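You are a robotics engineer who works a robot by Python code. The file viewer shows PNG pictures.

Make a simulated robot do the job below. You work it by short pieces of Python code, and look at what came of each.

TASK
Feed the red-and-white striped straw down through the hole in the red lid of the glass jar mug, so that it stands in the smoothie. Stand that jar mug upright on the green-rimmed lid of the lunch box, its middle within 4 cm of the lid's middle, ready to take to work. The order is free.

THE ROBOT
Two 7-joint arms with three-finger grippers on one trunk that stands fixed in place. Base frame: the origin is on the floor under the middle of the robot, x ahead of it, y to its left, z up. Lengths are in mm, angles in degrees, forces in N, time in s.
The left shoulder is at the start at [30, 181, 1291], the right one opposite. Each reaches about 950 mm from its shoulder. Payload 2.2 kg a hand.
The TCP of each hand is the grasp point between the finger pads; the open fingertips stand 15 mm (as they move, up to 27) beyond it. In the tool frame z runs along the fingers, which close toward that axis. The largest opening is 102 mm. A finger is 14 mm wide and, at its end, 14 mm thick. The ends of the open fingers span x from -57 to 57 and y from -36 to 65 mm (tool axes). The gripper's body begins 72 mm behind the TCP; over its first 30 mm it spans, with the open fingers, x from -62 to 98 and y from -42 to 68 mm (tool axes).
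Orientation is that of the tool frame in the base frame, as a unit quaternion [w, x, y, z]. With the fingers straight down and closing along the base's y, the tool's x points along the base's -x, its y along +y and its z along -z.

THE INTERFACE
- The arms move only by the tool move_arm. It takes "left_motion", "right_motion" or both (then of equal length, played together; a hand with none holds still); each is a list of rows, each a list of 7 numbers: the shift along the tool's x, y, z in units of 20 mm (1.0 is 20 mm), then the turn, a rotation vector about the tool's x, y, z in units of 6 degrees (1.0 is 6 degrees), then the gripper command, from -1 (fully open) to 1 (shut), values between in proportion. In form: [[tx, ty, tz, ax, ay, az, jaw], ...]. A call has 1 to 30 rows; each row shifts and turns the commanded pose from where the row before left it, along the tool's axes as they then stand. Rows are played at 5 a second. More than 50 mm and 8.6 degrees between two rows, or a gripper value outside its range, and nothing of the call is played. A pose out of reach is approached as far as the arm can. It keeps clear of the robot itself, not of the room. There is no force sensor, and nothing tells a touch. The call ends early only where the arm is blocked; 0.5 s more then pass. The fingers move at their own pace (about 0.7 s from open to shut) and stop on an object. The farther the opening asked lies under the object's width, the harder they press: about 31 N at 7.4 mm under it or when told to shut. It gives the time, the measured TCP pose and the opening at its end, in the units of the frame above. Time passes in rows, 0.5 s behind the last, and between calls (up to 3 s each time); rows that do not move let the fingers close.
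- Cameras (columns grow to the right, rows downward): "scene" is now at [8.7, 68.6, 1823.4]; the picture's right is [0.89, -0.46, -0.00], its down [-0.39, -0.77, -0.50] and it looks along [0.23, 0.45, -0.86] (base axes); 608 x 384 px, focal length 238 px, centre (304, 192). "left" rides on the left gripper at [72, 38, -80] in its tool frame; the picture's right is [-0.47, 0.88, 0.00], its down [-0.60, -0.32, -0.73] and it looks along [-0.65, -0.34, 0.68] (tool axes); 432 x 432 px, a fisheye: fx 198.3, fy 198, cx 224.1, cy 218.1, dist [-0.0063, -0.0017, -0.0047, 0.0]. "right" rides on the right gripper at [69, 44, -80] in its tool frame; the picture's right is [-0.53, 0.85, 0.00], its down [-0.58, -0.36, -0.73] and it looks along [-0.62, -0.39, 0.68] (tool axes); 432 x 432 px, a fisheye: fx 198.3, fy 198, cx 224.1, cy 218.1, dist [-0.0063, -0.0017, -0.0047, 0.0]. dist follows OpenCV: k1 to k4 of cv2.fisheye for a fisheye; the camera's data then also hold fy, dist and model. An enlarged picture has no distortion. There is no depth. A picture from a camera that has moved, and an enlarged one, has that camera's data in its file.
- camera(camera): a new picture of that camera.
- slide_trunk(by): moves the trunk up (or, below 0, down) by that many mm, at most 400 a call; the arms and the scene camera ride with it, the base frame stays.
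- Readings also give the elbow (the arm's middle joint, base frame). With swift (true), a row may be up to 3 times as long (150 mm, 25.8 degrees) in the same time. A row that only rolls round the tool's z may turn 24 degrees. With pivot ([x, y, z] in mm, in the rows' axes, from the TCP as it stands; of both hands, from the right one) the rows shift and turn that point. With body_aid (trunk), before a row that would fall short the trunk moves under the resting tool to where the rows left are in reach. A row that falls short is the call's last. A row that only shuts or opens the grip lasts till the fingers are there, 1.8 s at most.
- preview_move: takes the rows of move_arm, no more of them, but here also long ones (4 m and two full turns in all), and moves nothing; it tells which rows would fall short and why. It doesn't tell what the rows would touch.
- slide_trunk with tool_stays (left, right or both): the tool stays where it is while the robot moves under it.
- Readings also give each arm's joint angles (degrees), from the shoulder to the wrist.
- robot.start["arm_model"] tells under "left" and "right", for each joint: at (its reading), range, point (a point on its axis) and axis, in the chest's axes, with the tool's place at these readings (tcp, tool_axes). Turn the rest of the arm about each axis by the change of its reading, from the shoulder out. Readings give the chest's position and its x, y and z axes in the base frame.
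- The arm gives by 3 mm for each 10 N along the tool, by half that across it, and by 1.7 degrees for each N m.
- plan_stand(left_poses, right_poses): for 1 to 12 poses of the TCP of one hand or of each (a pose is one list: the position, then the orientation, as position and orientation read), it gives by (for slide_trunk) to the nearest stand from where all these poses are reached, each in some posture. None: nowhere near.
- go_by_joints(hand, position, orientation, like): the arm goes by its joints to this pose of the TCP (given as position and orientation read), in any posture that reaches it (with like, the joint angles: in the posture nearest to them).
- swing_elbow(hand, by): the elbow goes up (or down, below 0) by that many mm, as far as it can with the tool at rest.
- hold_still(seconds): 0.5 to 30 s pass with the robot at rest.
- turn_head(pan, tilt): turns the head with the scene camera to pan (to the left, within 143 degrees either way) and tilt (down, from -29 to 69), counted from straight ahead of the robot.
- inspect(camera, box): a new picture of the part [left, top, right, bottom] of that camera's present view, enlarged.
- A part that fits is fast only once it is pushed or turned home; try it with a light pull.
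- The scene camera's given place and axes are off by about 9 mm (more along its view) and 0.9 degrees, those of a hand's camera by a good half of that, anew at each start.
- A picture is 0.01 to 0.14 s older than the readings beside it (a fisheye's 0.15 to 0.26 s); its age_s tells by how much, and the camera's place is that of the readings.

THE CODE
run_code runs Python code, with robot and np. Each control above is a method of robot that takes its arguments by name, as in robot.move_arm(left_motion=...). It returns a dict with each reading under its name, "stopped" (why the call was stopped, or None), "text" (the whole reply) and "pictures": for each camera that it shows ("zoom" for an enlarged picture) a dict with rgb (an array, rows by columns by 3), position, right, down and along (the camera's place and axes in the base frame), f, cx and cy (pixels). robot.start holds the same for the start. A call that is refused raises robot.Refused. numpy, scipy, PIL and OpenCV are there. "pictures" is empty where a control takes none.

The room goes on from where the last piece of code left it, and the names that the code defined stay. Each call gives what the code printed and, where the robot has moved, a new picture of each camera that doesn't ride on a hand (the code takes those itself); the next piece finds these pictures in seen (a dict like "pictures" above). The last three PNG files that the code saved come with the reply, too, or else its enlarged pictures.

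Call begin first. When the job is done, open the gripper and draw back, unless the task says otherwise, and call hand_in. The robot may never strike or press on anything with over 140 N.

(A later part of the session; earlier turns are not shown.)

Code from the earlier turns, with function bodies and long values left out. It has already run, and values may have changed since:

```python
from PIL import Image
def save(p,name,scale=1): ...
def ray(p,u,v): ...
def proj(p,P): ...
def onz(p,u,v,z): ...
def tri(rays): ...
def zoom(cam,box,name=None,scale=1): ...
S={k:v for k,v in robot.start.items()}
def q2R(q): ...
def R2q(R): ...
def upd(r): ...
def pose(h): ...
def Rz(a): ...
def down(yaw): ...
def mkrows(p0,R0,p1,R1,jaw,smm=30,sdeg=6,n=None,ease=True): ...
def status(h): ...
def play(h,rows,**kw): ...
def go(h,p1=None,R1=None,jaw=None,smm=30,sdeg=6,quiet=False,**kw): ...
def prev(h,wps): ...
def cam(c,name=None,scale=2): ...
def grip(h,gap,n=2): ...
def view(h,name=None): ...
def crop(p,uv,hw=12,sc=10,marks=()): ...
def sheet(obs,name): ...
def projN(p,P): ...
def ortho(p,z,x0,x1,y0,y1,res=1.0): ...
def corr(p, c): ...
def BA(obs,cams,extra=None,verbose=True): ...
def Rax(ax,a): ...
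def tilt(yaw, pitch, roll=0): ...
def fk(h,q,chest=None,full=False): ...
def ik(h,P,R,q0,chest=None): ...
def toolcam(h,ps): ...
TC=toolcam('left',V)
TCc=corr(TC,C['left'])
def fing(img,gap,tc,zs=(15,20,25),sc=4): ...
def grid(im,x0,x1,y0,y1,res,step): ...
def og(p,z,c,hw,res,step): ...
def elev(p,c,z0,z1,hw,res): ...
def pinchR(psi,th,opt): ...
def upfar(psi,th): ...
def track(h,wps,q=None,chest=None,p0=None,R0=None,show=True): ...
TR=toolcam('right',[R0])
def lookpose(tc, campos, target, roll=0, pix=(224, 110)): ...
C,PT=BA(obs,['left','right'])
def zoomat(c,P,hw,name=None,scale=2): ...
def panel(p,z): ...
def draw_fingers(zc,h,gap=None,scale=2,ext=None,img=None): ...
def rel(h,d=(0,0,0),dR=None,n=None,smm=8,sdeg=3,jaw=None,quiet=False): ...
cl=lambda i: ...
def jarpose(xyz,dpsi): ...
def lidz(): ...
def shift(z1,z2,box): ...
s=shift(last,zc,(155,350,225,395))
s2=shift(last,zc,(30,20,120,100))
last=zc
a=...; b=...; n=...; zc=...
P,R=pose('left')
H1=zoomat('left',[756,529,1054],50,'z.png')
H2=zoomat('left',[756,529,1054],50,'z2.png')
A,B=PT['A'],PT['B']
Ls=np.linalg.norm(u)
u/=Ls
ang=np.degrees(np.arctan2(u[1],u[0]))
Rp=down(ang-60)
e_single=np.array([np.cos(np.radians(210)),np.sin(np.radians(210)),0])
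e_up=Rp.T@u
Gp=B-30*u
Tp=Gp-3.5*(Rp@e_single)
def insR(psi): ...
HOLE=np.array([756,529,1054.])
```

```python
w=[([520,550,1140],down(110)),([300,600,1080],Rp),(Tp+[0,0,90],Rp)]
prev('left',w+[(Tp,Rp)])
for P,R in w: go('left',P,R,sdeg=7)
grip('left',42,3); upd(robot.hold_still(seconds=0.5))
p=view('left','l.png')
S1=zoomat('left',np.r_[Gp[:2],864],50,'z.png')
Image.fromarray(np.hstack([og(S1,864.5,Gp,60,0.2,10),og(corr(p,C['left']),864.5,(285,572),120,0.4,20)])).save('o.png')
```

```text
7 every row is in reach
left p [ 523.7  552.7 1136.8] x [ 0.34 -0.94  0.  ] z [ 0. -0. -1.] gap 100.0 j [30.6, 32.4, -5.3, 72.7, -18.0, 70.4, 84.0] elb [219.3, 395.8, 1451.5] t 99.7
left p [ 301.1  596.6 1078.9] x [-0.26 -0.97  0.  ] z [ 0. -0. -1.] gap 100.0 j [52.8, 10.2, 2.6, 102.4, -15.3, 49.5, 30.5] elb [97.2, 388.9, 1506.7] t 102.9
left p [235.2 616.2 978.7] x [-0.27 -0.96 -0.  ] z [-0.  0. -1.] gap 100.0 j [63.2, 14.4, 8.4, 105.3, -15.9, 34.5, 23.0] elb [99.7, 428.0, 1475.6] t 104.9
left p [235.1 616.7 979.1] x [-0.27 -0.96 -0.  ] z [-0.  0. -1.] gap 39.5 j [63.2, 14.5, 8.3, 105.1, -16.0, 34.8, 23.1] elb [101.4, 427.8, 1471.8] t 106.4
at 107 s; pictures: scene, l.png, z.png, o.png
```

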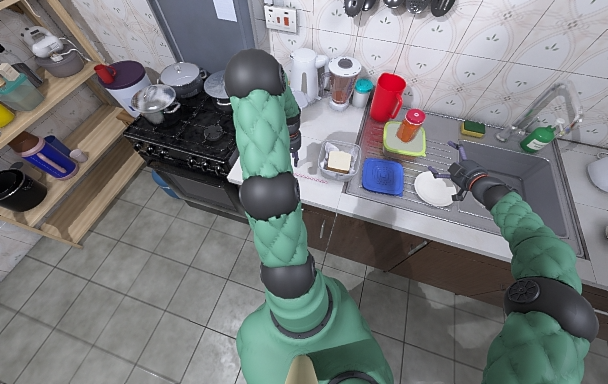

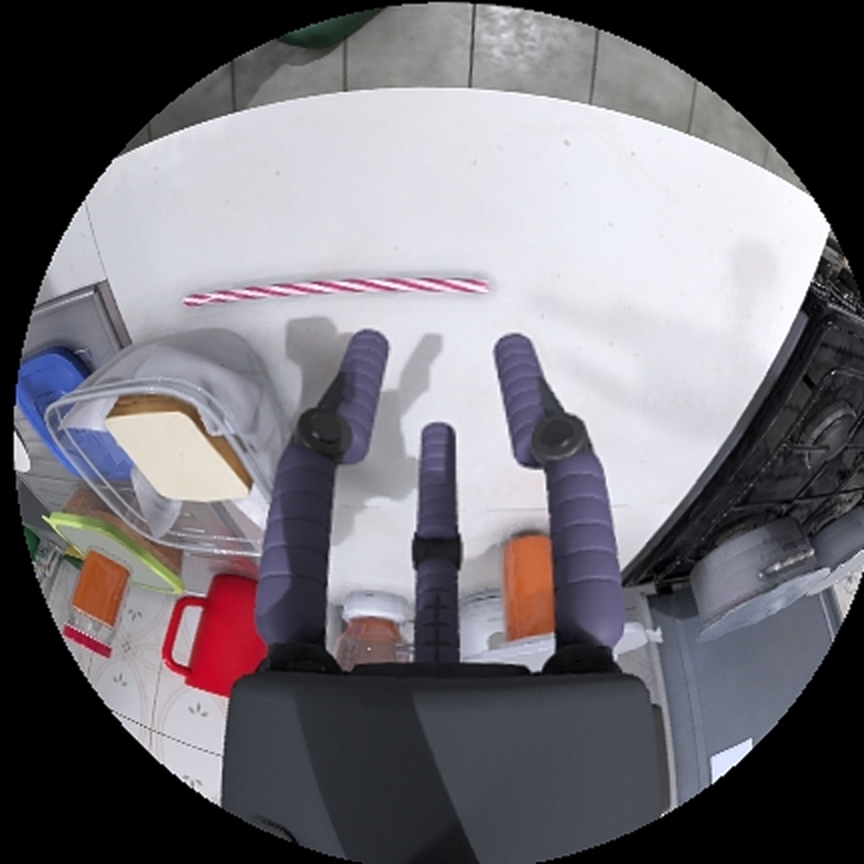

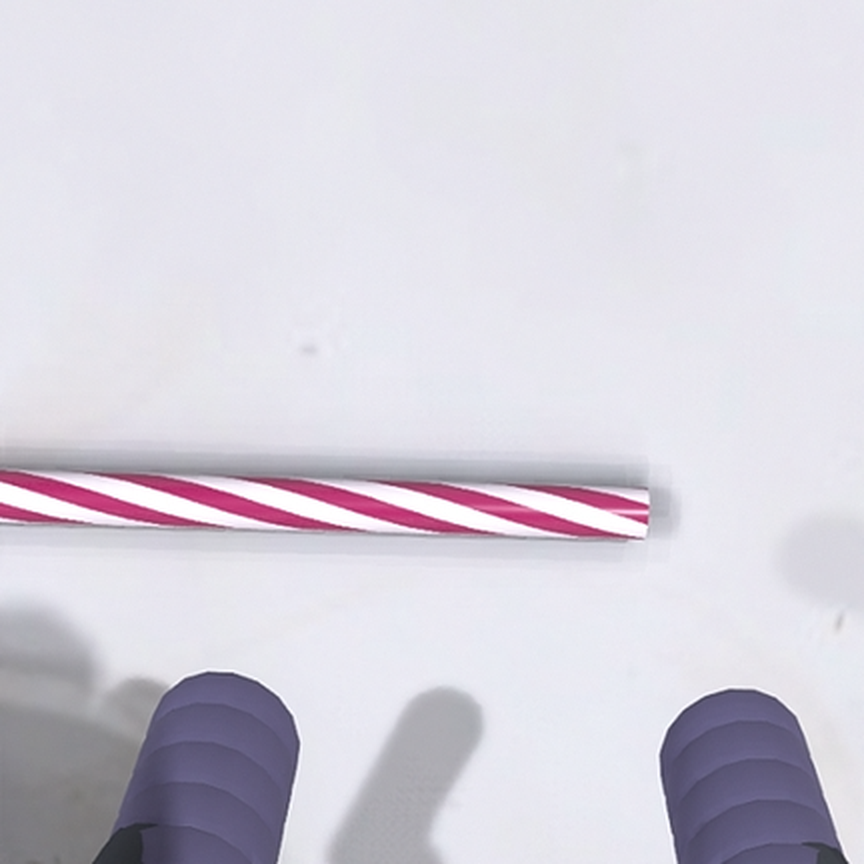

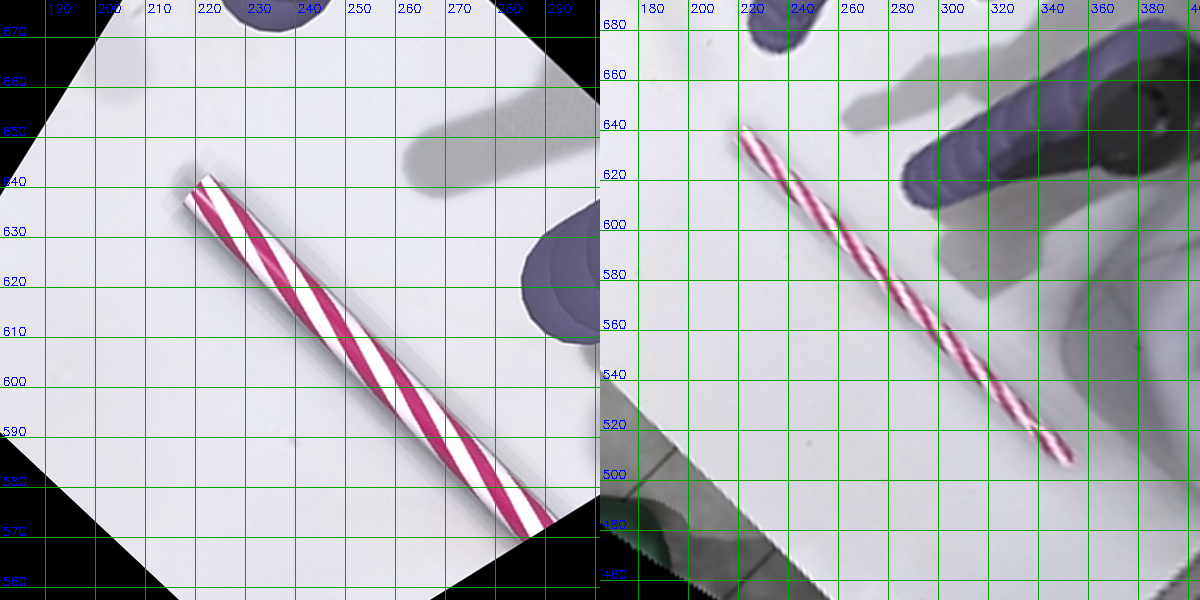

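```python
grip('left',32,3)
go('left',np.r_[Tp[:2]+[0.3,0.3],899],Rp,smm=12); upd(robot.hold_still(seconds=0.5)); status('left')
boxS=[170,135,270,235]
def tz(box,name=None):
    # enlarged left picture, with its camera in the tool frame
    z=zoom('left',box,name,2); q=dict(z)
    for k in ('position','right','down','along'): q[k]=TCc[k]
    return q,corr(z,C['left'])
TCc=corr(TC,C['left'])
St,Sw=tz(boxS,'z.png'); view('left','l.png')
Image.fromarray(og(Sw,864.5,Gp,60,0.2,10)).save('o.png')
```

```text
left p [236.3 615.9 977.2] x [-0.27 -0.96 -0.  ] z [-0.  0. -1.] gap 29.5 j [63.1, 14.6, 8.3, 105.0, -16.0, 35.0, 23.1] elb [101.4, 427.8, 1471.8] t 108.1
left p [238.3 618.1 899.7] x [-0.27 -0.96 -0.  ] z [ 0.01  0.   -1.  ] gap 29.5 j [64.7, 22.5, 12.1, 101.4, -18.4, 26.5, 25.0] elb [118.6, 465.0, 1424.7] t 110.4
left p [238.4 618.  899.5] x [-0.27 -0.96 -0.01] z [ 0.01  0.   -1.  ] gap 29.5 j [64.7, 22.5, 12.1, 101.4, -18.5, 26.5, 25.1] elb [118.6, 465.0, 1424.7] t 110.9
at 111 s; pictures: scene, z.png, l.png, o.png
```

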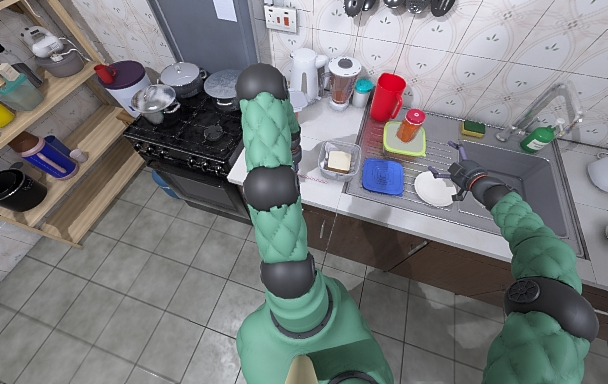

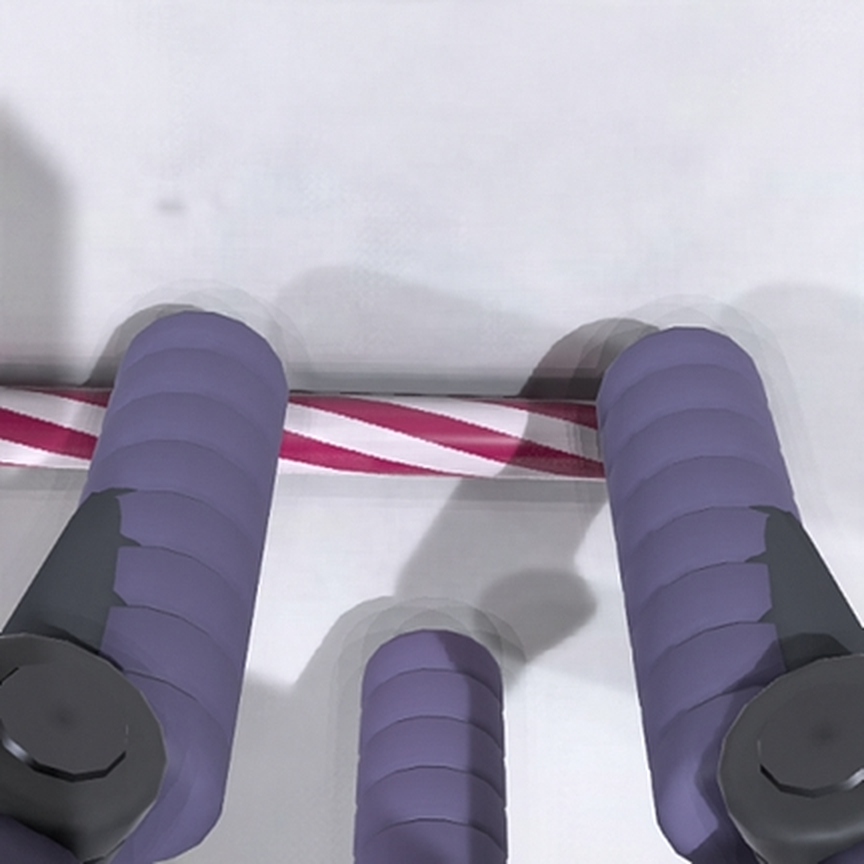

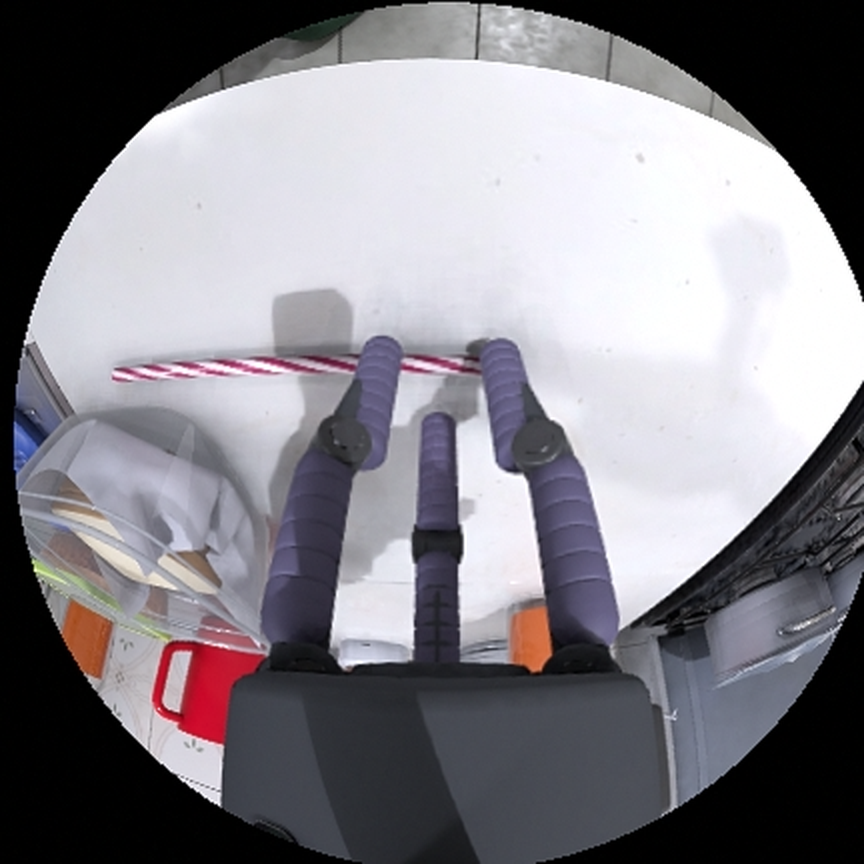

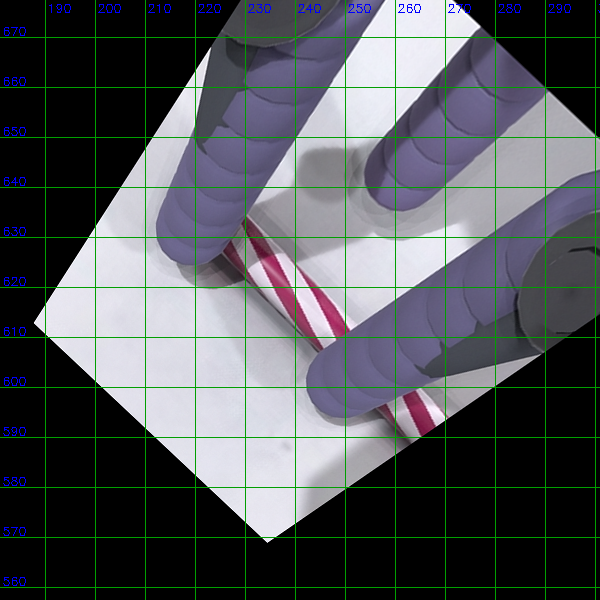

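```python
for uv in [(440,435),(20,426)]:
    P=onz(St,uv[0]/2,uv[1]/2,35); print(P,P@e_single,P@e_up)
off=onz(St,440/2,435/2,35)@e_single
P,R=pose('left')
rel('left',(off-4.0)*(R@e_single)-2*u+[0,0,-5]); upd(robot.hold_still(seconds=0.5))
last,_=tz(boxS)
for i in range(6):
    rel('left',[0,0,-1.5]); upd(robot.hold_still(seconds=0.5)); St,Sw=tz(boxS,'z.png')
    s=shift(last,St,(160,205,280,265)); last=St; print('straw shift',s)
    if s[1]<1.8: break
```

```text
[-0.98  0.61 35.  ] 0.5405697867229836 1.0150072965747519
[ 18.12 -33.22  35.  ] 0.9186135924339532 -37.82525832738341
left p [237.5 614.1 895.6] x [-0.27 -0.96 -0.  ] z [ 0.01  0.   -1.  ] gap 29.5 j [64.7, 22.4, 12.6, 101.9, -19.1, 25.6, 25.7] elb [120.2, 466.4, 1421.8] t 111.6
left p [237.  612.5 895.3] x [-0.27 -0.96 -0.01] z [ 0.01  0.   -1.  ] gap 29.5 j [64.7, 22.5, 12.7, 101.9, -19.2, 25.4, 25.9] elb [122.0, 462.3, 1422.0] t 112.6
straw shift [0.49 7.83]
left p [236.4 615.8 892.5] x [-0.27 -0.96 -0.01] z [ 0.01  0.   -1.  ] gap 29.5 j [64.8, 22.7, 12.8, 101.7, -19.3, 25.2, 25.9] elb [121.5, 463.7, 1416.6] t 113.6
straw shift [-0.95  6.93]
left p [237.6 613.5 892. ] x [-0.27 -0.96 -0.01] z [ 0.01  0.   -1.  ] gap 29.5 j [64.7, 22.8, 12.8, 101.6, -19.3, 25.2, 26.0] elb [120.4, 465.0, 1417.2] t 114.6
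straw shift [1.85 5.83]
left p [237.5 611.7 889.2] x [-0.27 -0.96 -0.01] z [ 0.01  0.   -1.  ] gap 29.5 j [64.6, 22.9, 13.0, 101.7, -19.6, 25.0, 26.3] elb [120.4, 465.0, 1417.2] t 115.6
straw shift [1.76 2.81]
left p [237.8 612.  888.5] x [-0.27 -0.96 -0.  ] z [ 0.01  0.   -1.  ] gap 29.5 j [64.6, 23.0, 13.0, 101.6, -19.6, 24.9, 26.4] elb [122.3, 466.0, 1416.1] t 116.5
straw shift [0.36 5.95]
left p [237.9 611.7 888.3] x [-0.27 -0.96 -0.  ] z [ 0.  0. -1.] gap 29.1 j [64.7, 23.1, 13.1, 101.6, -19.8, 24.7, 26.6] elb [123.4, 466.2, 1417.8] t 117.4
straw shift [-0.58  2.84]
at 118 s; pictures: scene, z.png
```

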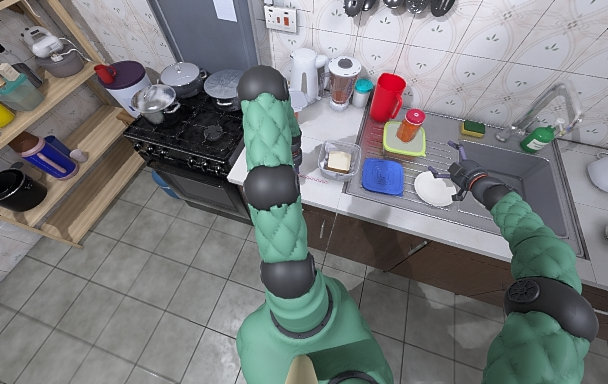

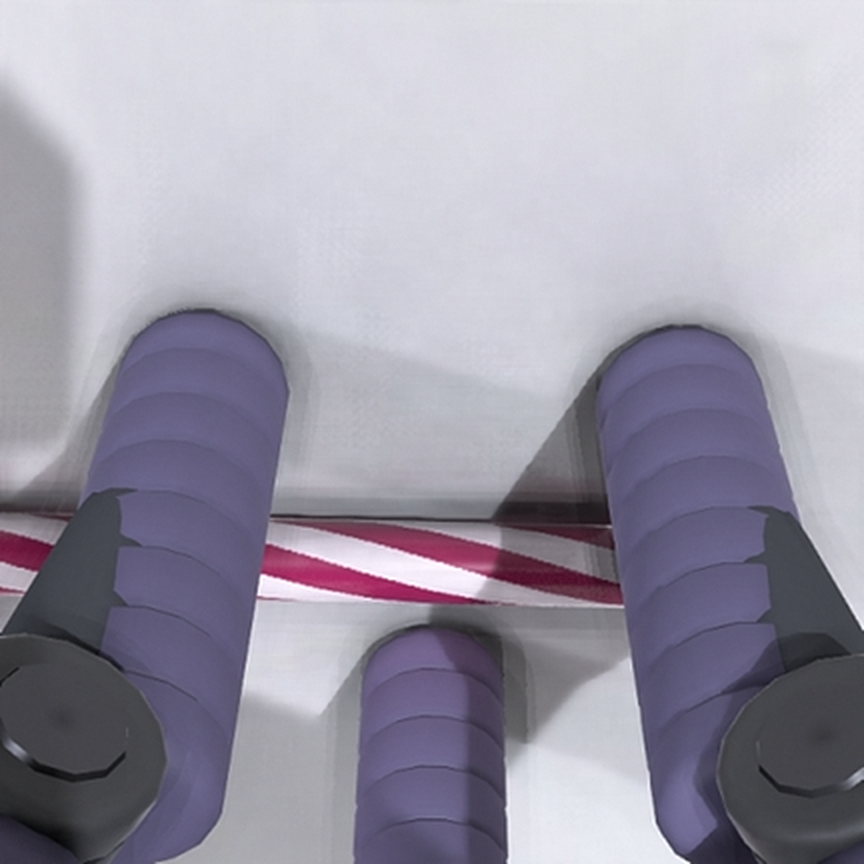

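```python
P=onz(St,440/2,561/2,23.5); print(P,P@e_single)
rel('left',[0,0,0.3])
grip('left',22,2); St,Sw=tz(boxS,'z1.png')
grip('left',10,4); St,Sw=tz(boxS,'z.png'); pl=view('left','l.png')
```

```text
[-5.83 -1.95 23.5 ] 6.026154456408683
left p [238.  611.7 888.3] x [-0.26 -0.96 -0.  ] z [ 0.  0. -1.] gap 29.1 j [64.6, 23.1, 13.1, 101.5, -19.9, 24.8, 26.7] elb [123.4, 466.2, 1417.8] t 118.1
left p [237.8 612.1 888. ] x [-0.26 -0.96 -0.  ] z [ 0.  0. -1.] gap 19.0 j [64.6, 23.3, 13.1, 101.3, -19.9, 25.1, 26.7] elb [123.0, 464.0, 1413.7] t 119.1
left p [237.6 613.7 887.1] x [-0.26 -0.96 -0.  ] z [ 0.  0. -1.] gap 11.3 j [64.7, 23.3, 13.1, 101.3, -19.9, 25.0, 26.7] elb [123.0, 464.0, 1413.7] t 120.7
at 121 s; pictures: scene, z1.png, z.png, l.png
```

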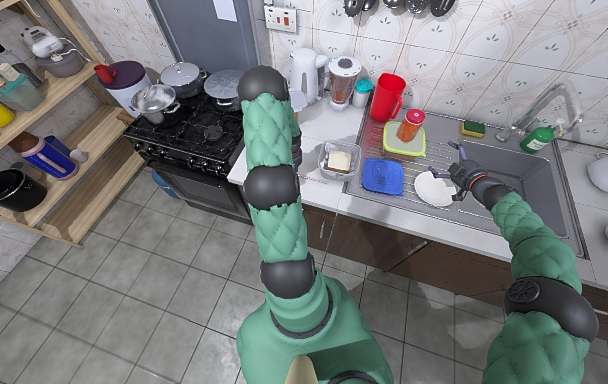

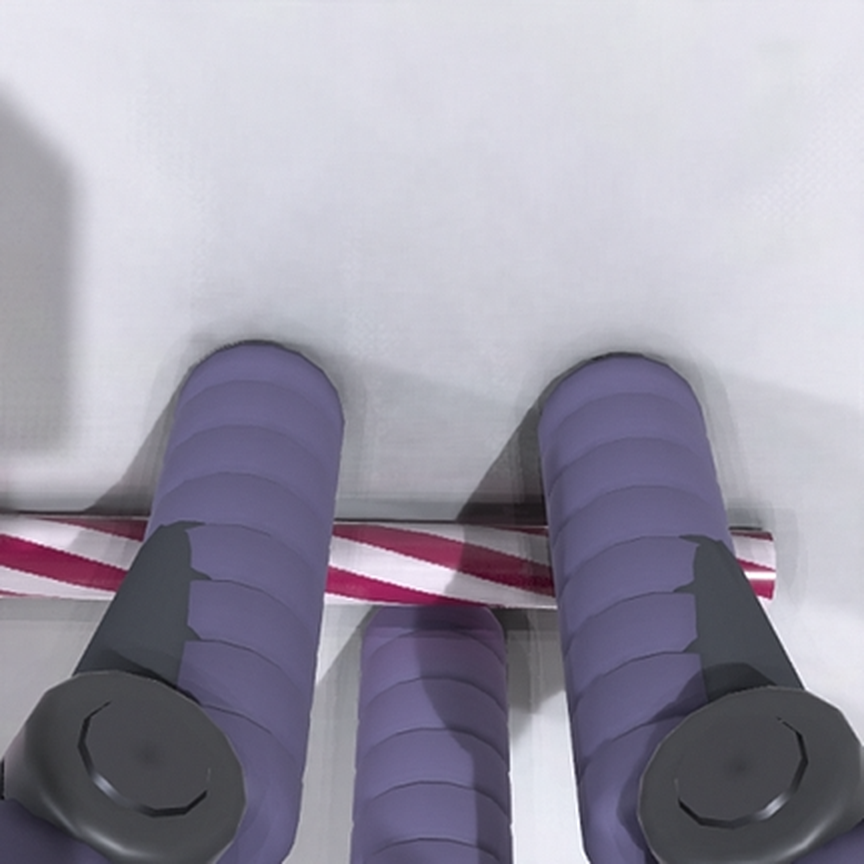

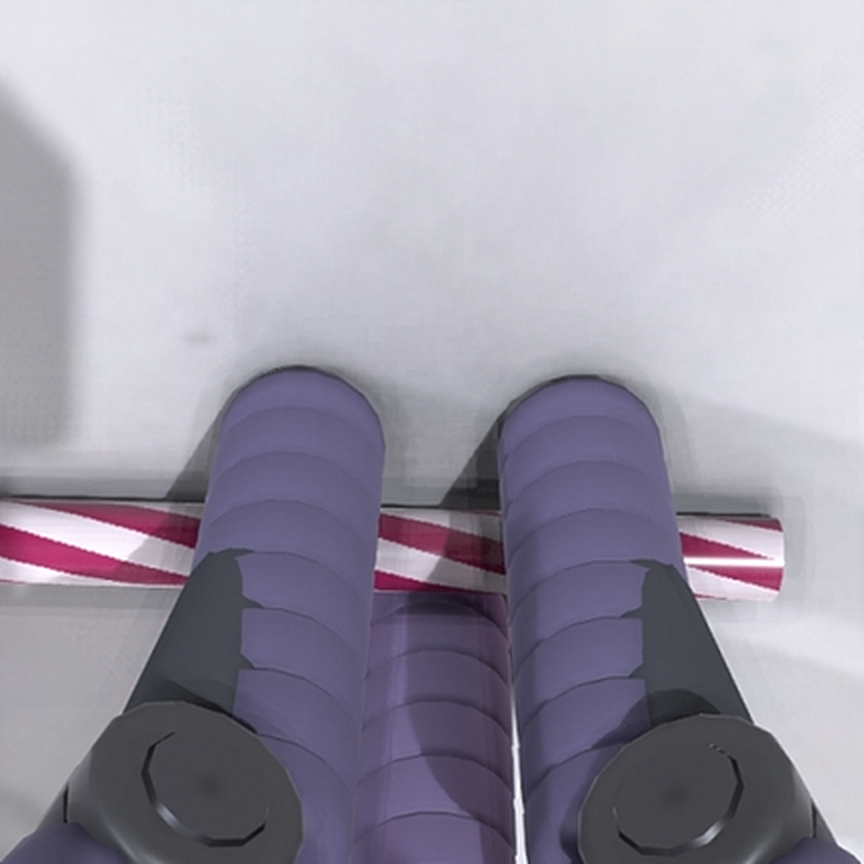

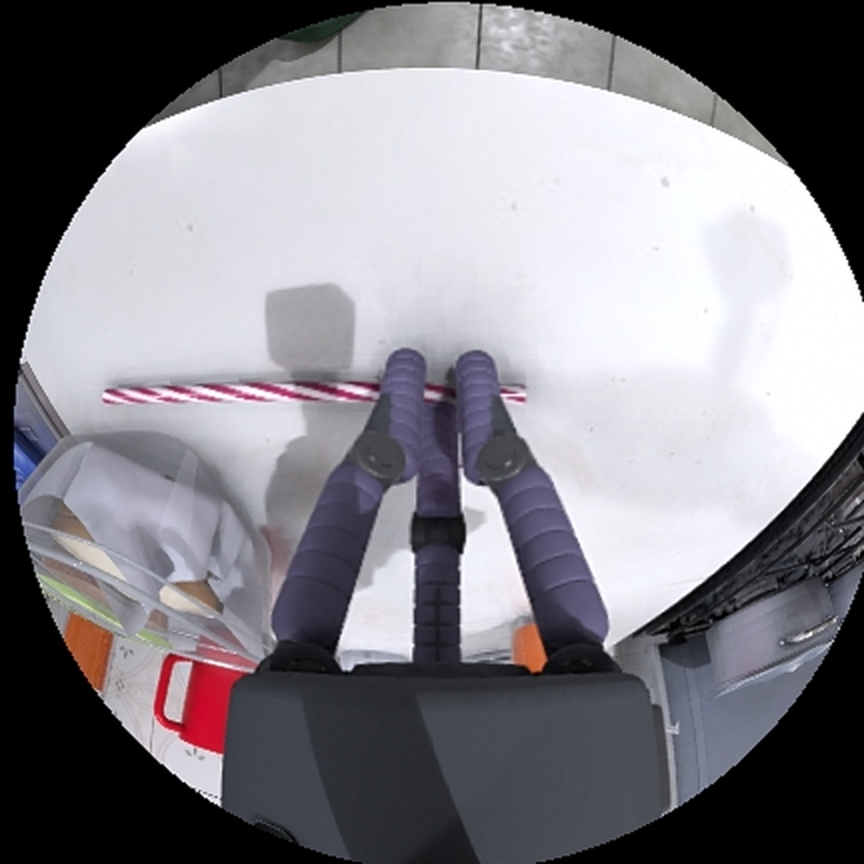

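```python
rel('left',[0,0,20],smm=5); upd(robot.hold_still(seconds=1)); status('left')
St,Sw=tz(boxS,'z.png'); pl2=view('left','l.png')
```

```text
left p [237.  611.8 905.7] x [-0.26 -0.96 -0.  ] z [ 0.  0. -1.] gap 11.3 j [64.2, 21.1, 12.6, 102.4, -19.2, 26.6, 26.3] elb [122.7, 458.4, 1430.6] t 122.3
left p [237.  611.8 905.8] x [-0.26 -0.96 -0.  ] z [-0.  0. -1.] gap 11.3 j [64.2, 21.1, 12.6, 102.4, -19.2, 26.6, 26.3] elb [122.7, 458.4, 1430.6] t 123.3
at 123 s; pictures: scene, z.png, l.png
```

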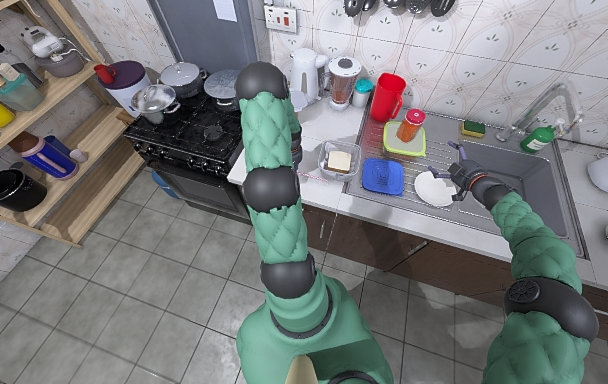

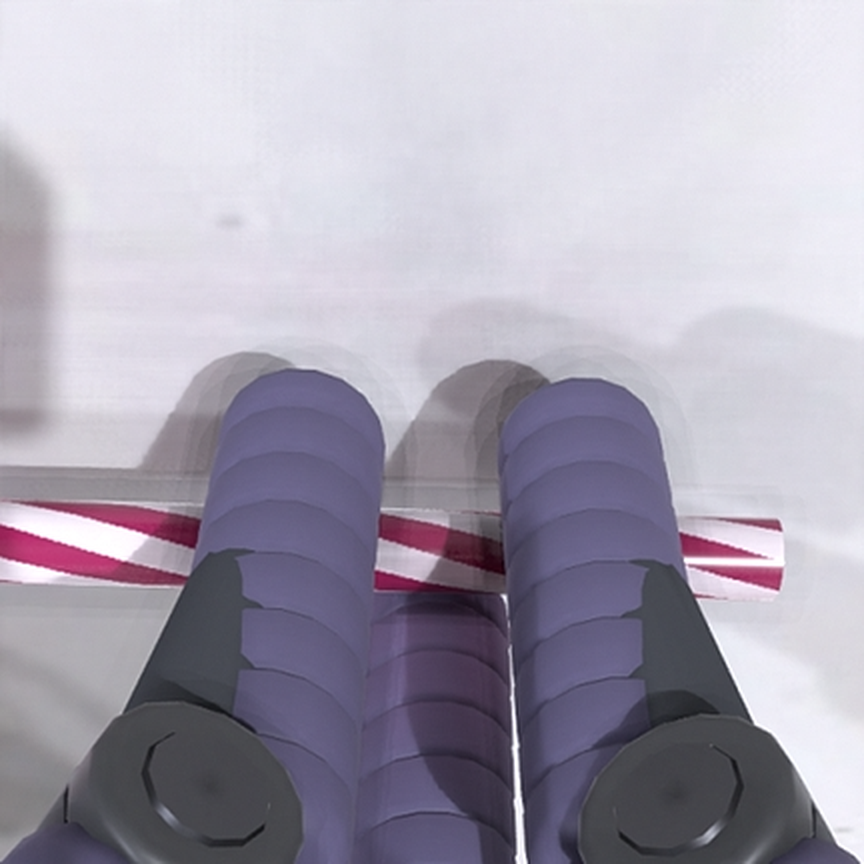

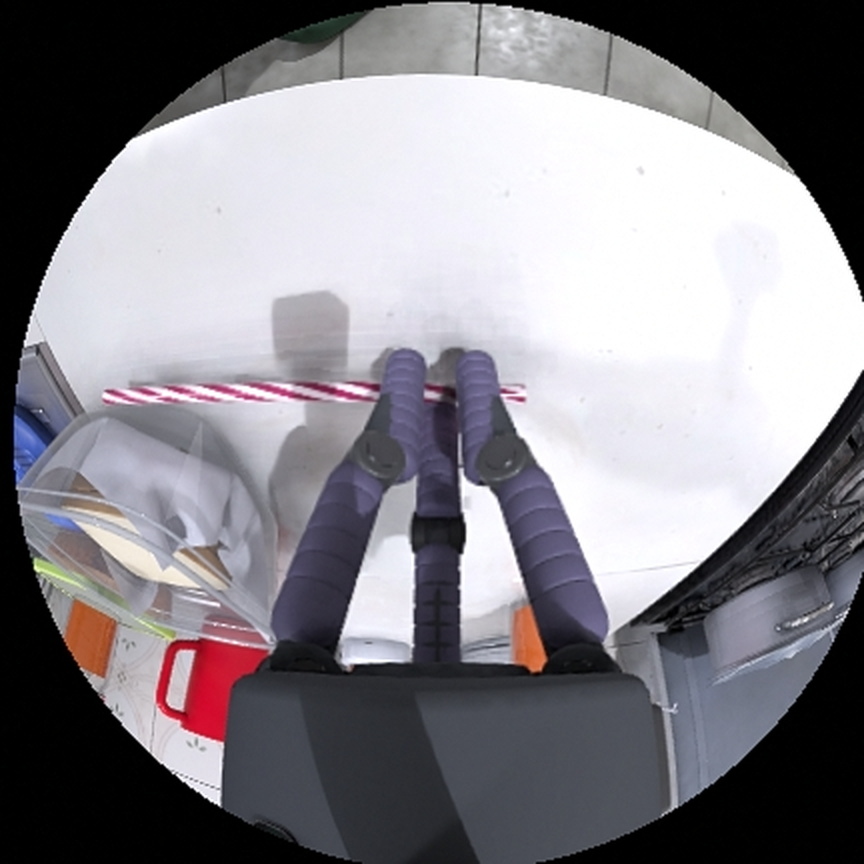

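```python
tipT=onz(TCc,103/2,398/2,23.5); topT=onz(TCc,526/2,394/2,23.5); print(tipT,topT,np.linalg.norm(tipT-topT))
rel('left',[-12,-12,40],smm=10)
go('left',[260,590,1150],Rp,smm=25)
psi=5; Ri=insR(psi); Ti=HOLE-Ri@tipT
print(Ti)
w=[([450,560,1240],down(110)),([560,540,1260],Rax([np.sin(np.radians(psi)),-np.cos(np.radians(psi)),0],20)@down(psi+120)),(Ti+[-60,0,60],Ri),(Ti+[0,0,25],Ri),(Ti+[0,0,-115],Ri)]
track('left',w); prev('left',w)
for cp in ([680,240,1120],[660,260,1120],[700,230,1120]):
    P,R=lookpose(TR,cp,[756,528,1070],0); print(cp,end=' '); track('right',[(P,R)]); prev('right',[(P,R)])
```

```text
[  75.54 -143.31   23.5 ] [-19.57  25.83  23.5 ] 194.04818029516468
left p [224.6 602.1 946. ] x [-0.26 -0.96 -0.  ] z [-0.  0. -1.] gap 11.3 j [64.3, 14.8, 11.8, 106.8, -17.6, 29.0, 24.4] elb [100.4, 434.9, 1460.6] t 125.2
left p [ 259.1  588.9 1150.8] x [-0.26 -0.96  0.  ] z [ 0.   -0.01 -1.  ] gap 11.3 j [54.9, 0.4, 2.2, 104.0, -12.9, 57.4, 25.1] elb [58.4, 346.1, 1537.6] t 127.9
[ 732.05  533.17 1215.88]
[ 450.  560. 1240.] [ 32.  20.  -5.  75. -17.  79.  80.] err 0.0 min|j6| 61
[ 560.  540. 1260.] [ 27.  22.  -4.  72. -10.  63.  96.] err 0.0 min|j6| 63
[ 672.05  533.17 1275.88] [ 34.  19.  10.  91. 132.  42. 140.] err 0.0 min|j6| 42
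[ 732.05  533.17 1240.88] [ 32.  30.   8.  80. 135.  40. 139.] err 0.0 min|j6| 40
[ 732.05  533.17 1100.88] [ 36.  42.  13.  76. 138.  51. 131.] err 0.0 min|j6| 44
13 every row is in reach
[680, 240, 1120] [ 708.68  344.05 1160.65] [ -27.   75.    6.   31.   47.   42. -112.] err 0.0 min|j6| 35
1 every row is in reach
[660, 260, 1120] [ 697.61  361.49 1159.84] [ -30.   70.   10.   37.   49.   33. -111.] err 0.0 min|j6| 31
1 every row is in reach
[700, 230, 1120] [ 721.07  335.74 1160.97] [ -26.   94.  -11.   18.   42.   55. -106.] err 1.2 min|j6| 39
1 every row is in reach
at 128 s; pictures: scene
```

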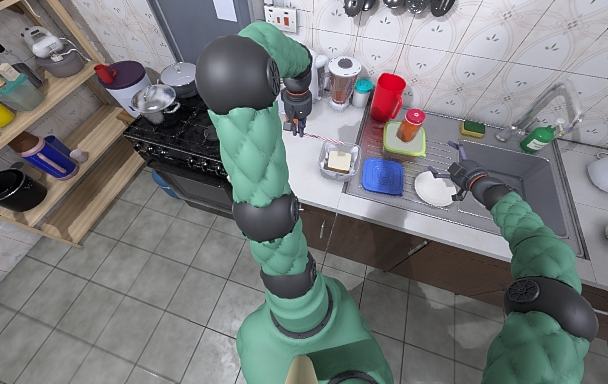

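```python
P,R=lookpose(TR,[675,245,1120],[756,528,1075],0); go('right',P,R,smm=20,sdeg=4)
for P,R in w[:3]: go('left',P,R,smm=25,sdeg=5)
upd(robot.hold_still(seconds=1))
pl=view('left','l.png'); pr=view('right','r.png')
```

```text
right p [ 705.7  348.  1160.1] x [ 0.41 -0.48 -0.77] z [ 0.25  0.87 -0.41] gap 99.6 j [-28.0, 70.2, 9.9, 35.8, 51.8, 38.0, -116.3] elb [354.9, -40.2, 1314.4] t 129.9
left p [ 450.9  559.3 1238.9] x [ 0.34 -0.94  0.  ] z [-0. -0. -1.] gap 11.3 j [31.9, 18.3, -3.3, 75.7, -17.1, 78.8, 79.5] elb [152.5, 372.5, 1500.4] t 132.6
left p [ 559.8  539.4 1259.8] x [ 0.54 -0.82  0.17] z [ 0.34  0.03 -0.94] gap 11.3 j [27.4, 20.1, -2.4, 72.3, -9.9, 62.1, 96.2] elb [169.7, 368.4, 1496.1] t 134.8
left p [ 650.9  532.7 1275.1] x [-0.32  0.39 -0.86] z [ 0.88  0.46 -0.12] gap 11.3 j [24.9, -24.7, 94.0, 29.9, -164.0, 12.6, 117.1] elb [131.3, 291.3, 1369.9] t 143.2
at 144 s; pictures: scene, l.png, r.png
```

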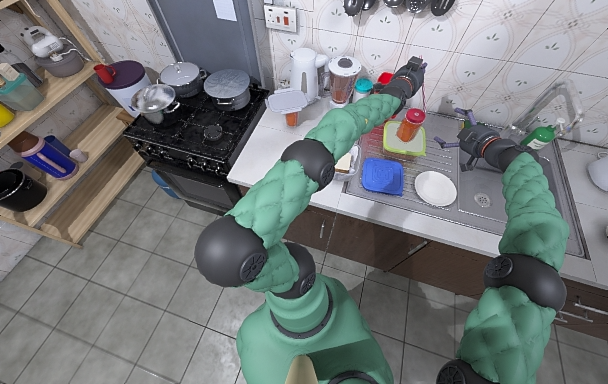

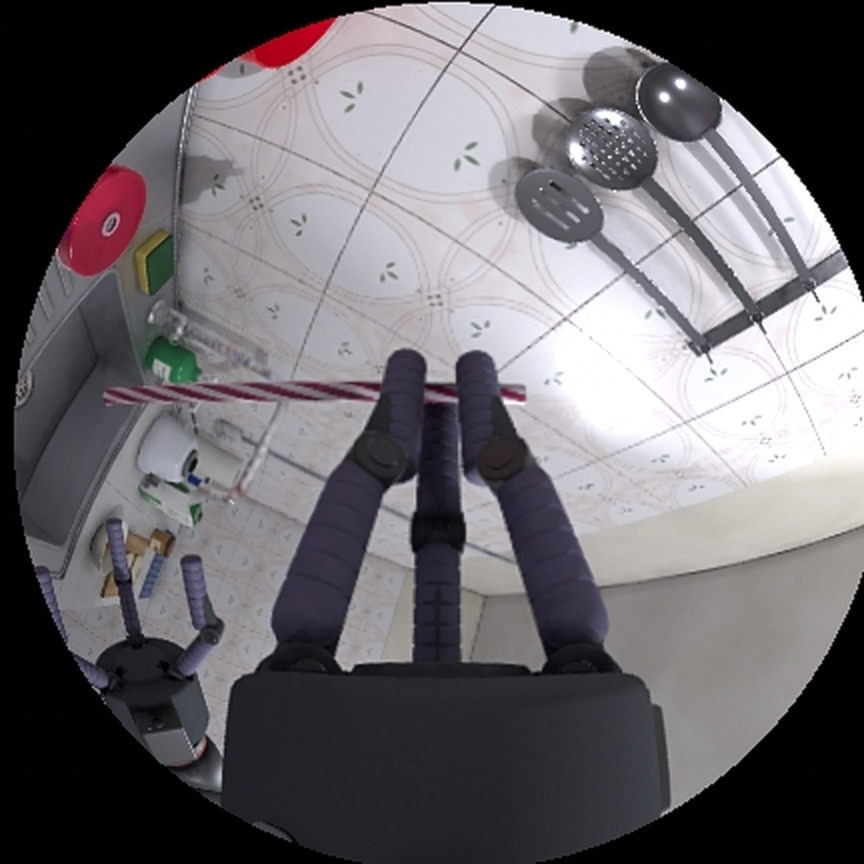

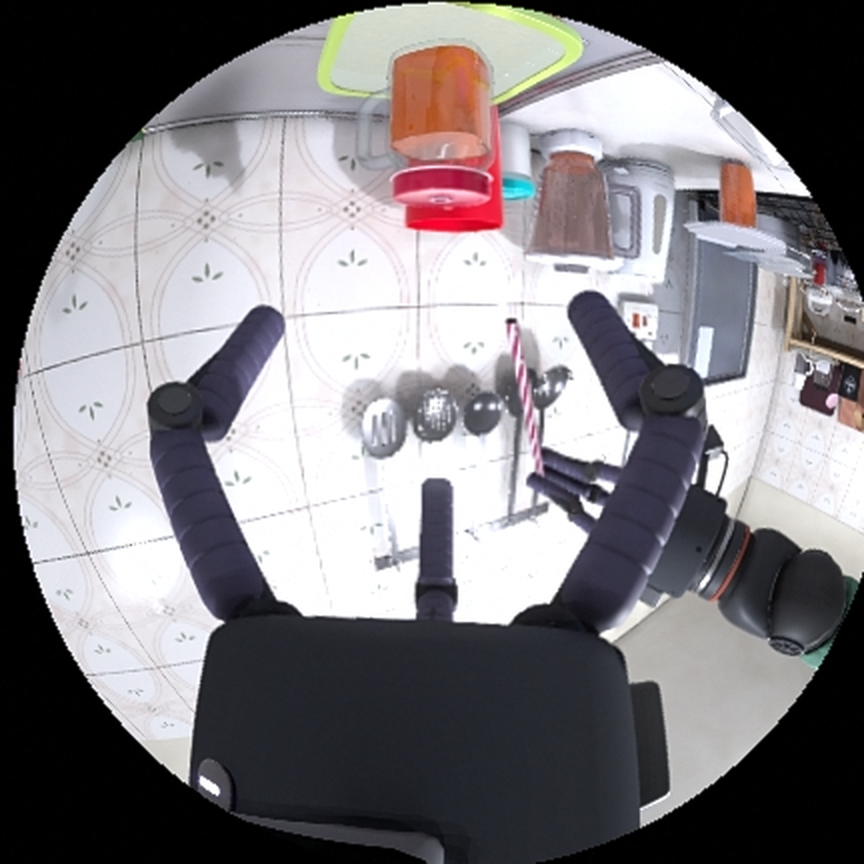

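```python
q0=np.array(S['left_joint angles'])
Pt=Ti+[-70,0,80]
qt,e=ik('left',Pt,Ri,[34,19,10,91,-48,-42,-40]); print(qt,e)
for t in np.linspace(0,1,11):
    P,R,pts=fk('left',q0+(qt-q0)*t,full=True); print(round(t,1),P,'tip',P+R@tipT,'elbow',pts[3])
track('left',[(Ti+[0,0,25],Ri),(Ti+[0,0,-115],Ri)],q=qt)
```

```text
[ 34.61  16.26   9.06  92.37 -49.26 -41.17 -37.83] 0.0009078797313541909
0.0 [ 646.6   530.33 1280.24] tip [ 694.7   456.44 1142.3 ] elbow [ 130.49  293.3  1371.51]
0.1 [ 649.15  535.62 1254.89] tip [ 673.57  460.64 1111.43] elbow [ 138.19  305.44 1387.81]
0.2 [ 651.33  533.16 1234.47] tip [ 653.05  457.32 1089.4 ] elbow [ 145.05  317.13 1403.04]
0.3 [ 653.77  525.24 1220.75] tip [ 636.41  450.54 1076.12] elbow [ 151.05  328.26 1417.12]
0.4 [ 656.82  514.59 1214.73] tip [ 626.09  443.69 1070.41] elbow [ 156.17  338.77 1429.97]
0.5 [ 660.52  504.14 1216.53] tip [ 623.52  439.45 1070.78] elbow [ 160.39  348.56 1441.54]
0.6 [ 664.48  496.69 1225.45] tip [ 628.94  439.93 1076.07] elbow [ 163.71  357.56 1451.76]
0.7 [ 667.91  494.6  1240.04] tip [ 641.25  447.17 1085.64] elbow [ 166.13  365.68 1460.59]
0.8 [ 669.63  499.59 1258.25] tip [ 657.86  463.27 1099.06] elbow [ 167.65  372.86 1467.97]
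0.9 [ 668.21  512.49 1277.69] tip [ 674.62  490.18 1115.64] elbow [ 168.29  379.03 1473.89]
1.0 [ 662.05  533.17 1295.88] tip [ 686.  529. 1134.] elbow [ 168.07  384.14 1478.29]
[ 732.05  533.17 1240.88] [ 32.  30.   9.  80. -46. -40. -41.] err 0.0 min|j6| 40
[ 732.05  533.17 1100.88] [ 36.  41.  13.  76. -42. -51. -49.] err 0.0 min|j6| 44
at 144 s; pictures: none, as the robot has not moved
```

```python
r=upd(robot.go_by_joints(hand='left',position=[float(x) for x in Pt],orientation=R2q(Ri),like=[float(x) for x in qt])); print(r['text'])
upd(robot.hold_still(seconds=1)); status('left'); print(pose('left')[1]@e_up)
pl=view('left','l.png'); pr=view('right','r.png')
```

```text
Traceback (most recent call last):
  File "code44", line 2, in <module>
    r=upd(robot.go_by_joints(hand='left',position=[float(x) for x in Pt],orientation=R2q(Ri),like=[float(x) for x in qt])); print(r['text'])
          ~~~~~~~~~~~~~~~~~~^^^^^^^^^^^^^^^^^^^^^^^^^^^^^^^^^^^^^^^^^^^^^^^^^^^^^^^^^^^^^^^^^^^^^^^^^^^^^^^^^^^^^^^^^^^^^
Refused: it found no way there; nothing moved
at 144 s; pictures: scene
```

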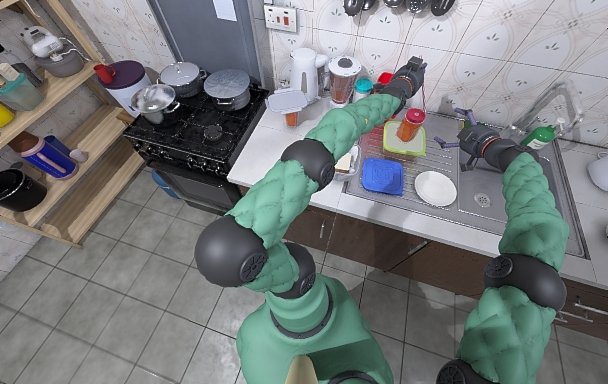

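```python
def sim(q0,q1,show=False):
    Ps=[fk('left',q0+(q1-q0)*t) for t in np.linspace(0,1,21)]
    zs_=np.array([p[0][2] for p in Ps]); tips=np.array([p[0]+p[1]@tipT for p in Ps])
    print(np.round(q1),'end',Ps[-1][0],'sink %.0f'%(min(zs_[0],zs_[-1])-zs_.min()),'tip min',tips.min(0),'max',tips.max(0))
for q1 in ([25,-25,90,30,-50,-12,-10],[28,-15,65,45,-50,-15,-15],[30,-5,45,60,-60,-15,-10],[30,0,30,70,-60,-20,-15],[30,5,15,80,-60,-20,-15]):
    sim(q0,np.array(q1,float)); sim(np.array(q1,float),qt)
```

```text
[ 25. -25.  90.  30. -50. -12. -10.] end [ 661.96  499.66 1329.67] sink 19 tip min [ 663.59  430.26 1117.01] max [ 694.7   458.23 1178.15]
[ 35.  16.   9.  92. -49. -41. -38.] end [ 662.05  533.17 1295.88] sink 0 tip min [ 686.    446.46 1134.  ] max [ 702.15  529.   1178.15]
[ 28. -15.  65.  45. -50. -15. -15.] end [ 661.41  550.11 1380.88] sink 7 tip min [ 661.83  456.44 1128.66] max [ 694.7   512.24 1225.03]
[ 35.  16.   9.  92. -49. -41. -38.] end [ 662.05  533.17 1295.88] sink 0 tip min [ 686.    512.24 1134.  ] max [ 697.88  530.3  1225.03]
[ 30.  -5.  45.  60. -60. -15. -10.] end [ 664.8   563.15 1349.77] sink 11 tip min [ 652.89  456.44 1122.75] max [ 694.7   528.51 1190.14]
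[ 35.  16.   9.  92. -49. -41. -38.] end [ 662.05  533.17 1295.88] sink 0 tip min [ 675.64  526.76 1134.  ] max [ 686.15  529.   1190.14]
[ 30.   0.  30.  70. -60. -20. -15.] end [ 663.65  556.76 1389.65] sink 5 tip min [ 651.79  456.44 1129.25] max [ 694.7   536.48 1228.06]
[ 35.  16.   9.  92. -49. -41. -38.] end [ 662.05  533.17 1295.88] sink 0 tip min [ 680.23  528.78 1134.  ] max [ 686.75  536.48 1228.06]
[ 30.   5.  15.  80. -60. -20. -15.] end [ 654.61  558.4  1409.38] sink 0 tip min [ 650.64  456.44 1136.76] max [ 694.7   538.12 1247.79]
[ 35.  16.   9.  92. -49. -41. -38.] end [ 662.05  533.17 1295.88] sink 0 tip min [ 671.19  528.75 1134.  ] max [ 686.    538.12 1247.79]
at 144 s; pictures: none, as the robot has not moved
```

```python
q1=np.array([30,-5,45,60,-60,-18,-10.]); P1,R1=fk('left',q1)
r=upd(robot.go_by_joints(hand='left',position=[float(x) for x in P1],orientation=R2q(R1),like=[float(x) for x in q1])); status('left')
r=upd(robot.go_by_joints(hand='left',position=[float(x) for x in Pt],orientation=R2q(Ri),like=[float(x) for x in qt])); print(r['text'])
upd(robot.hold_still(seconds=1)); status('left'); print(pose('left')[1]@e_up)
pl=view('left','l.png'); pr=view('right','r.png')
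```

```text
Traceback (most recent call last):
  File "code46", line 3, in <module>
    r=upd(robot.go_by_joints(hand='left',position=[float(x) for x in P1],orientation=R2q(R1),like=[float(x) for x in q1])); status('left')
          ~~~~~~~~~~~~~~~~~~^^^^^^^^^^^^^^^^^^^^^^^^^^^^^^^^^^^^^^^^^^^^^^^^^^^^^^^^^^^^^^^^^^^^^^^^^^^^^^^^^^^^^^^^^^^^^
Refused: it found no way there; nothing moved
at 144 s; pictures: scene
```

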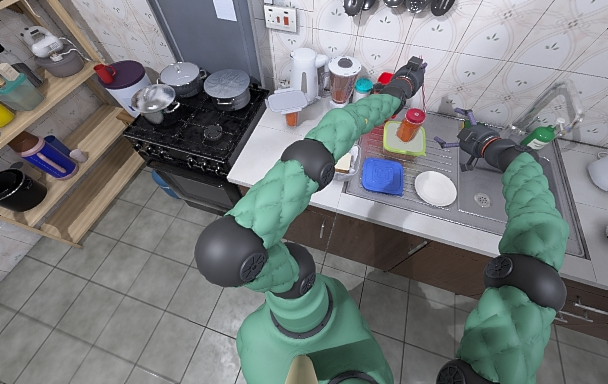

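```python
def pitchR(psi,th): return Rax([np.sin(np.radians(psi)),-np.cos(np.radians(psi)),0],th-90)@insR(psi)
print(np.round(pitchR(5,20)-w[1][1],2))
back=[([570,540,1270],w[1][1])]
fwd=[([620,520,1270],pitchR(-20,35)),([660,500,1280],pitchR(-20,75)),([662,533,1290],Ri)]
track('left',back+fwd); prev('left',back+fwd)
```

```text
[[-1.09  1.53  0.  ]
 [ 1.64  1.14  0.  ]
 [-0.34  0.59 -0.  ]]
[ 570.  540. 1270.] [ 27.  10.  30.  43. -10.  70.  96.] err 0.0 min|j6| 18
[ 620.  520. 1270.] [ 35.  19. -11. 106.  74.  23. 172.] err 111.3 min|j6| 23
[ 660.  500. 1280.] [ 37.  29. -11.  94.  88.  47. 172.] err 88.1 min|j6| 29
[ 662.  533. 1290.] [ 35.  25.  -8. 102. 132.  42. 140.] err 0.0 min|j6| 42
17 left hand would fall short: row 10, 11, 12, 13, 14, 15, 16, 17 (row 10: joint 7 at its end (1 is at the shoulder); short by 3.0 mm and 7.0 degrees; another posture of the arm reaches the last pose; with body_aid the robot looks for a place from which the rows are in reach)
at 144 s; pictures: scene
```

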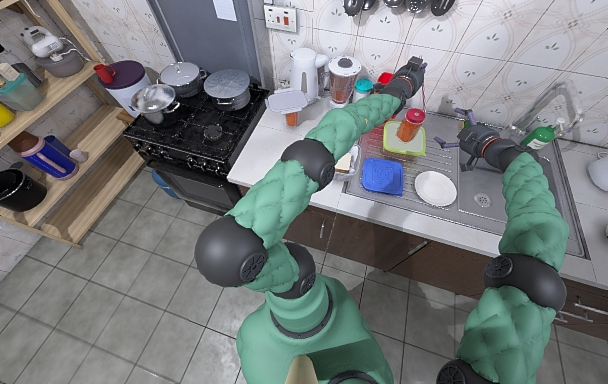

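```python
qa=np.array([27.4,14,5,70,-10,62,96.]); qb,e=ik('left',Pt,Ri,[34,19,10,91,132,42,140]); print(qb)
wp=[]
for qs,qe,n in ((q0,qa,5),(qa,qb,7)):
    for t in np.linspace(0,1,n+1)[1:]:
        P,R=fk('left',qs+(qe-qs)*t); P=P.copy(); P[2]=max(P[2],1270); wp.append((P,R)); print(P,'tip',P+R@tipT,'z',R[:,2])
track('left',wp); prev('left',wp); print(pose('right')[0])
```

```text
[ 34.6   16.25   9.06  92.38 130.76  41.15 142.15]
[ 626.87  605.48 1332.18] tip [ 729.6   515.27 1242.14] z [ 0.74  0.67 -0.09]
[ 589.05  661.1  1337.34] tip [ 729.28  585.04 1300.66] z [ 0.54  0.8  -0.25]
[ 553.72  670.14 1307.9 ] tip [ 711.68  627.42 1312.59] z [ 0.37  0.75 -0.54]
[ 537.99  623.44 1275.22] tip [ 699.28  616.74 1302.45] z [ 0.3   0.48 -0.82]
[ 545.26  534.87 1274.84] tip [ 703.63  554.26 1311.48] z [ 0.36  0.04 -0.93]
[ 574.63  477.27 1270.  ] tip [ 721.04  538.52 1310.16] z [ 0.48 -0.21 -0.85]
[ 602.72  435.84 1273.82] tip [ 729.78  537.07 1294.03] z [ 0.61 -0.4  -0.69]
[ 628.6   416.31 1292.16] tip [ 730.3   543.11 1272.72] z [ 0.73 -0.48 -0.48]
[ 650.27  420.37 1311.03] tip [ 723.75  549.11 1241.58] z [ 0.85 -0.45 -0.28]
[ 664.94  445.59 1321.74] tip [ 712.29  549.41 1204.36] z [ 0.94 -0.33 -0.11]
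[ 669.66  485.97 1317.78] tip [ 698.76  541.99 1166.74] z [ 0.99 -0.14 -0.02]
[ 662.05  533.17 1295.88] tip [ 686.  529. 1134.] z [1.   0.09 0.  ]
[ 626.87  605.48 1332.18] [  25.  -17.   78.   36. -132.   22.  112.] err 0.0 min|j6| 18
[ 589.05  661.1  1337.34] [  26.  -10.   62.   42. -100.   32.  106.] err 0.0 min|j6| 27
[ 553.72  670.14 1307.9 ] [ 26.  -5.  50.  45. -69.  43. 100.] err 0.0 min|j6| 38
[ 537.99  623.44 1275.22] [ 27.  -1.  43.  45. -39.  56.  96.] err 0.0 min|j6| 50
[ 545.26  534.87 1274.84] [ 27.   1.  38.  44. -10.  68.  95.] err 0.0 min|j6| 63
[ 574.63  477.27 1270.  ] [ 28.   0.  40.  46.   9.  66. 104.] err 0.0 min|j6| 66
[ 602.72  435.84 1273.82] [ 29.  -1.  43.  48.  28.  62. 113.] err 0.0 min|j6| 62
[ 628.6   416.31 1292.16] [ 30.  -2.  45.  50.  47.  58. 122.] err 0.0 min|j6| 58
[ 650.27  420.37 1311.03] [ 32.  -2.  48.  52.  65.  53. 132.] err 0.0 min|j6| 53
[ 664.94  445.59 1321.74] [ 33.  -3.  51.  54.  83.  48. 140.] err 0.0 min|j6| 48
[ 669.66  485.97 1317.78] [ 34.  -5.  54.  55. 101.  42. 149.] err 0.0 min|j6| 42
[ 662.05  533.17 1295.88] [ 35.  -6.  57.  56. 120.  35. 155.] err 0.0 min|j6| 35
23 every row is in reach
[ 705.9  347.9 1160.2]
at 144 s; pictures: scene
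```

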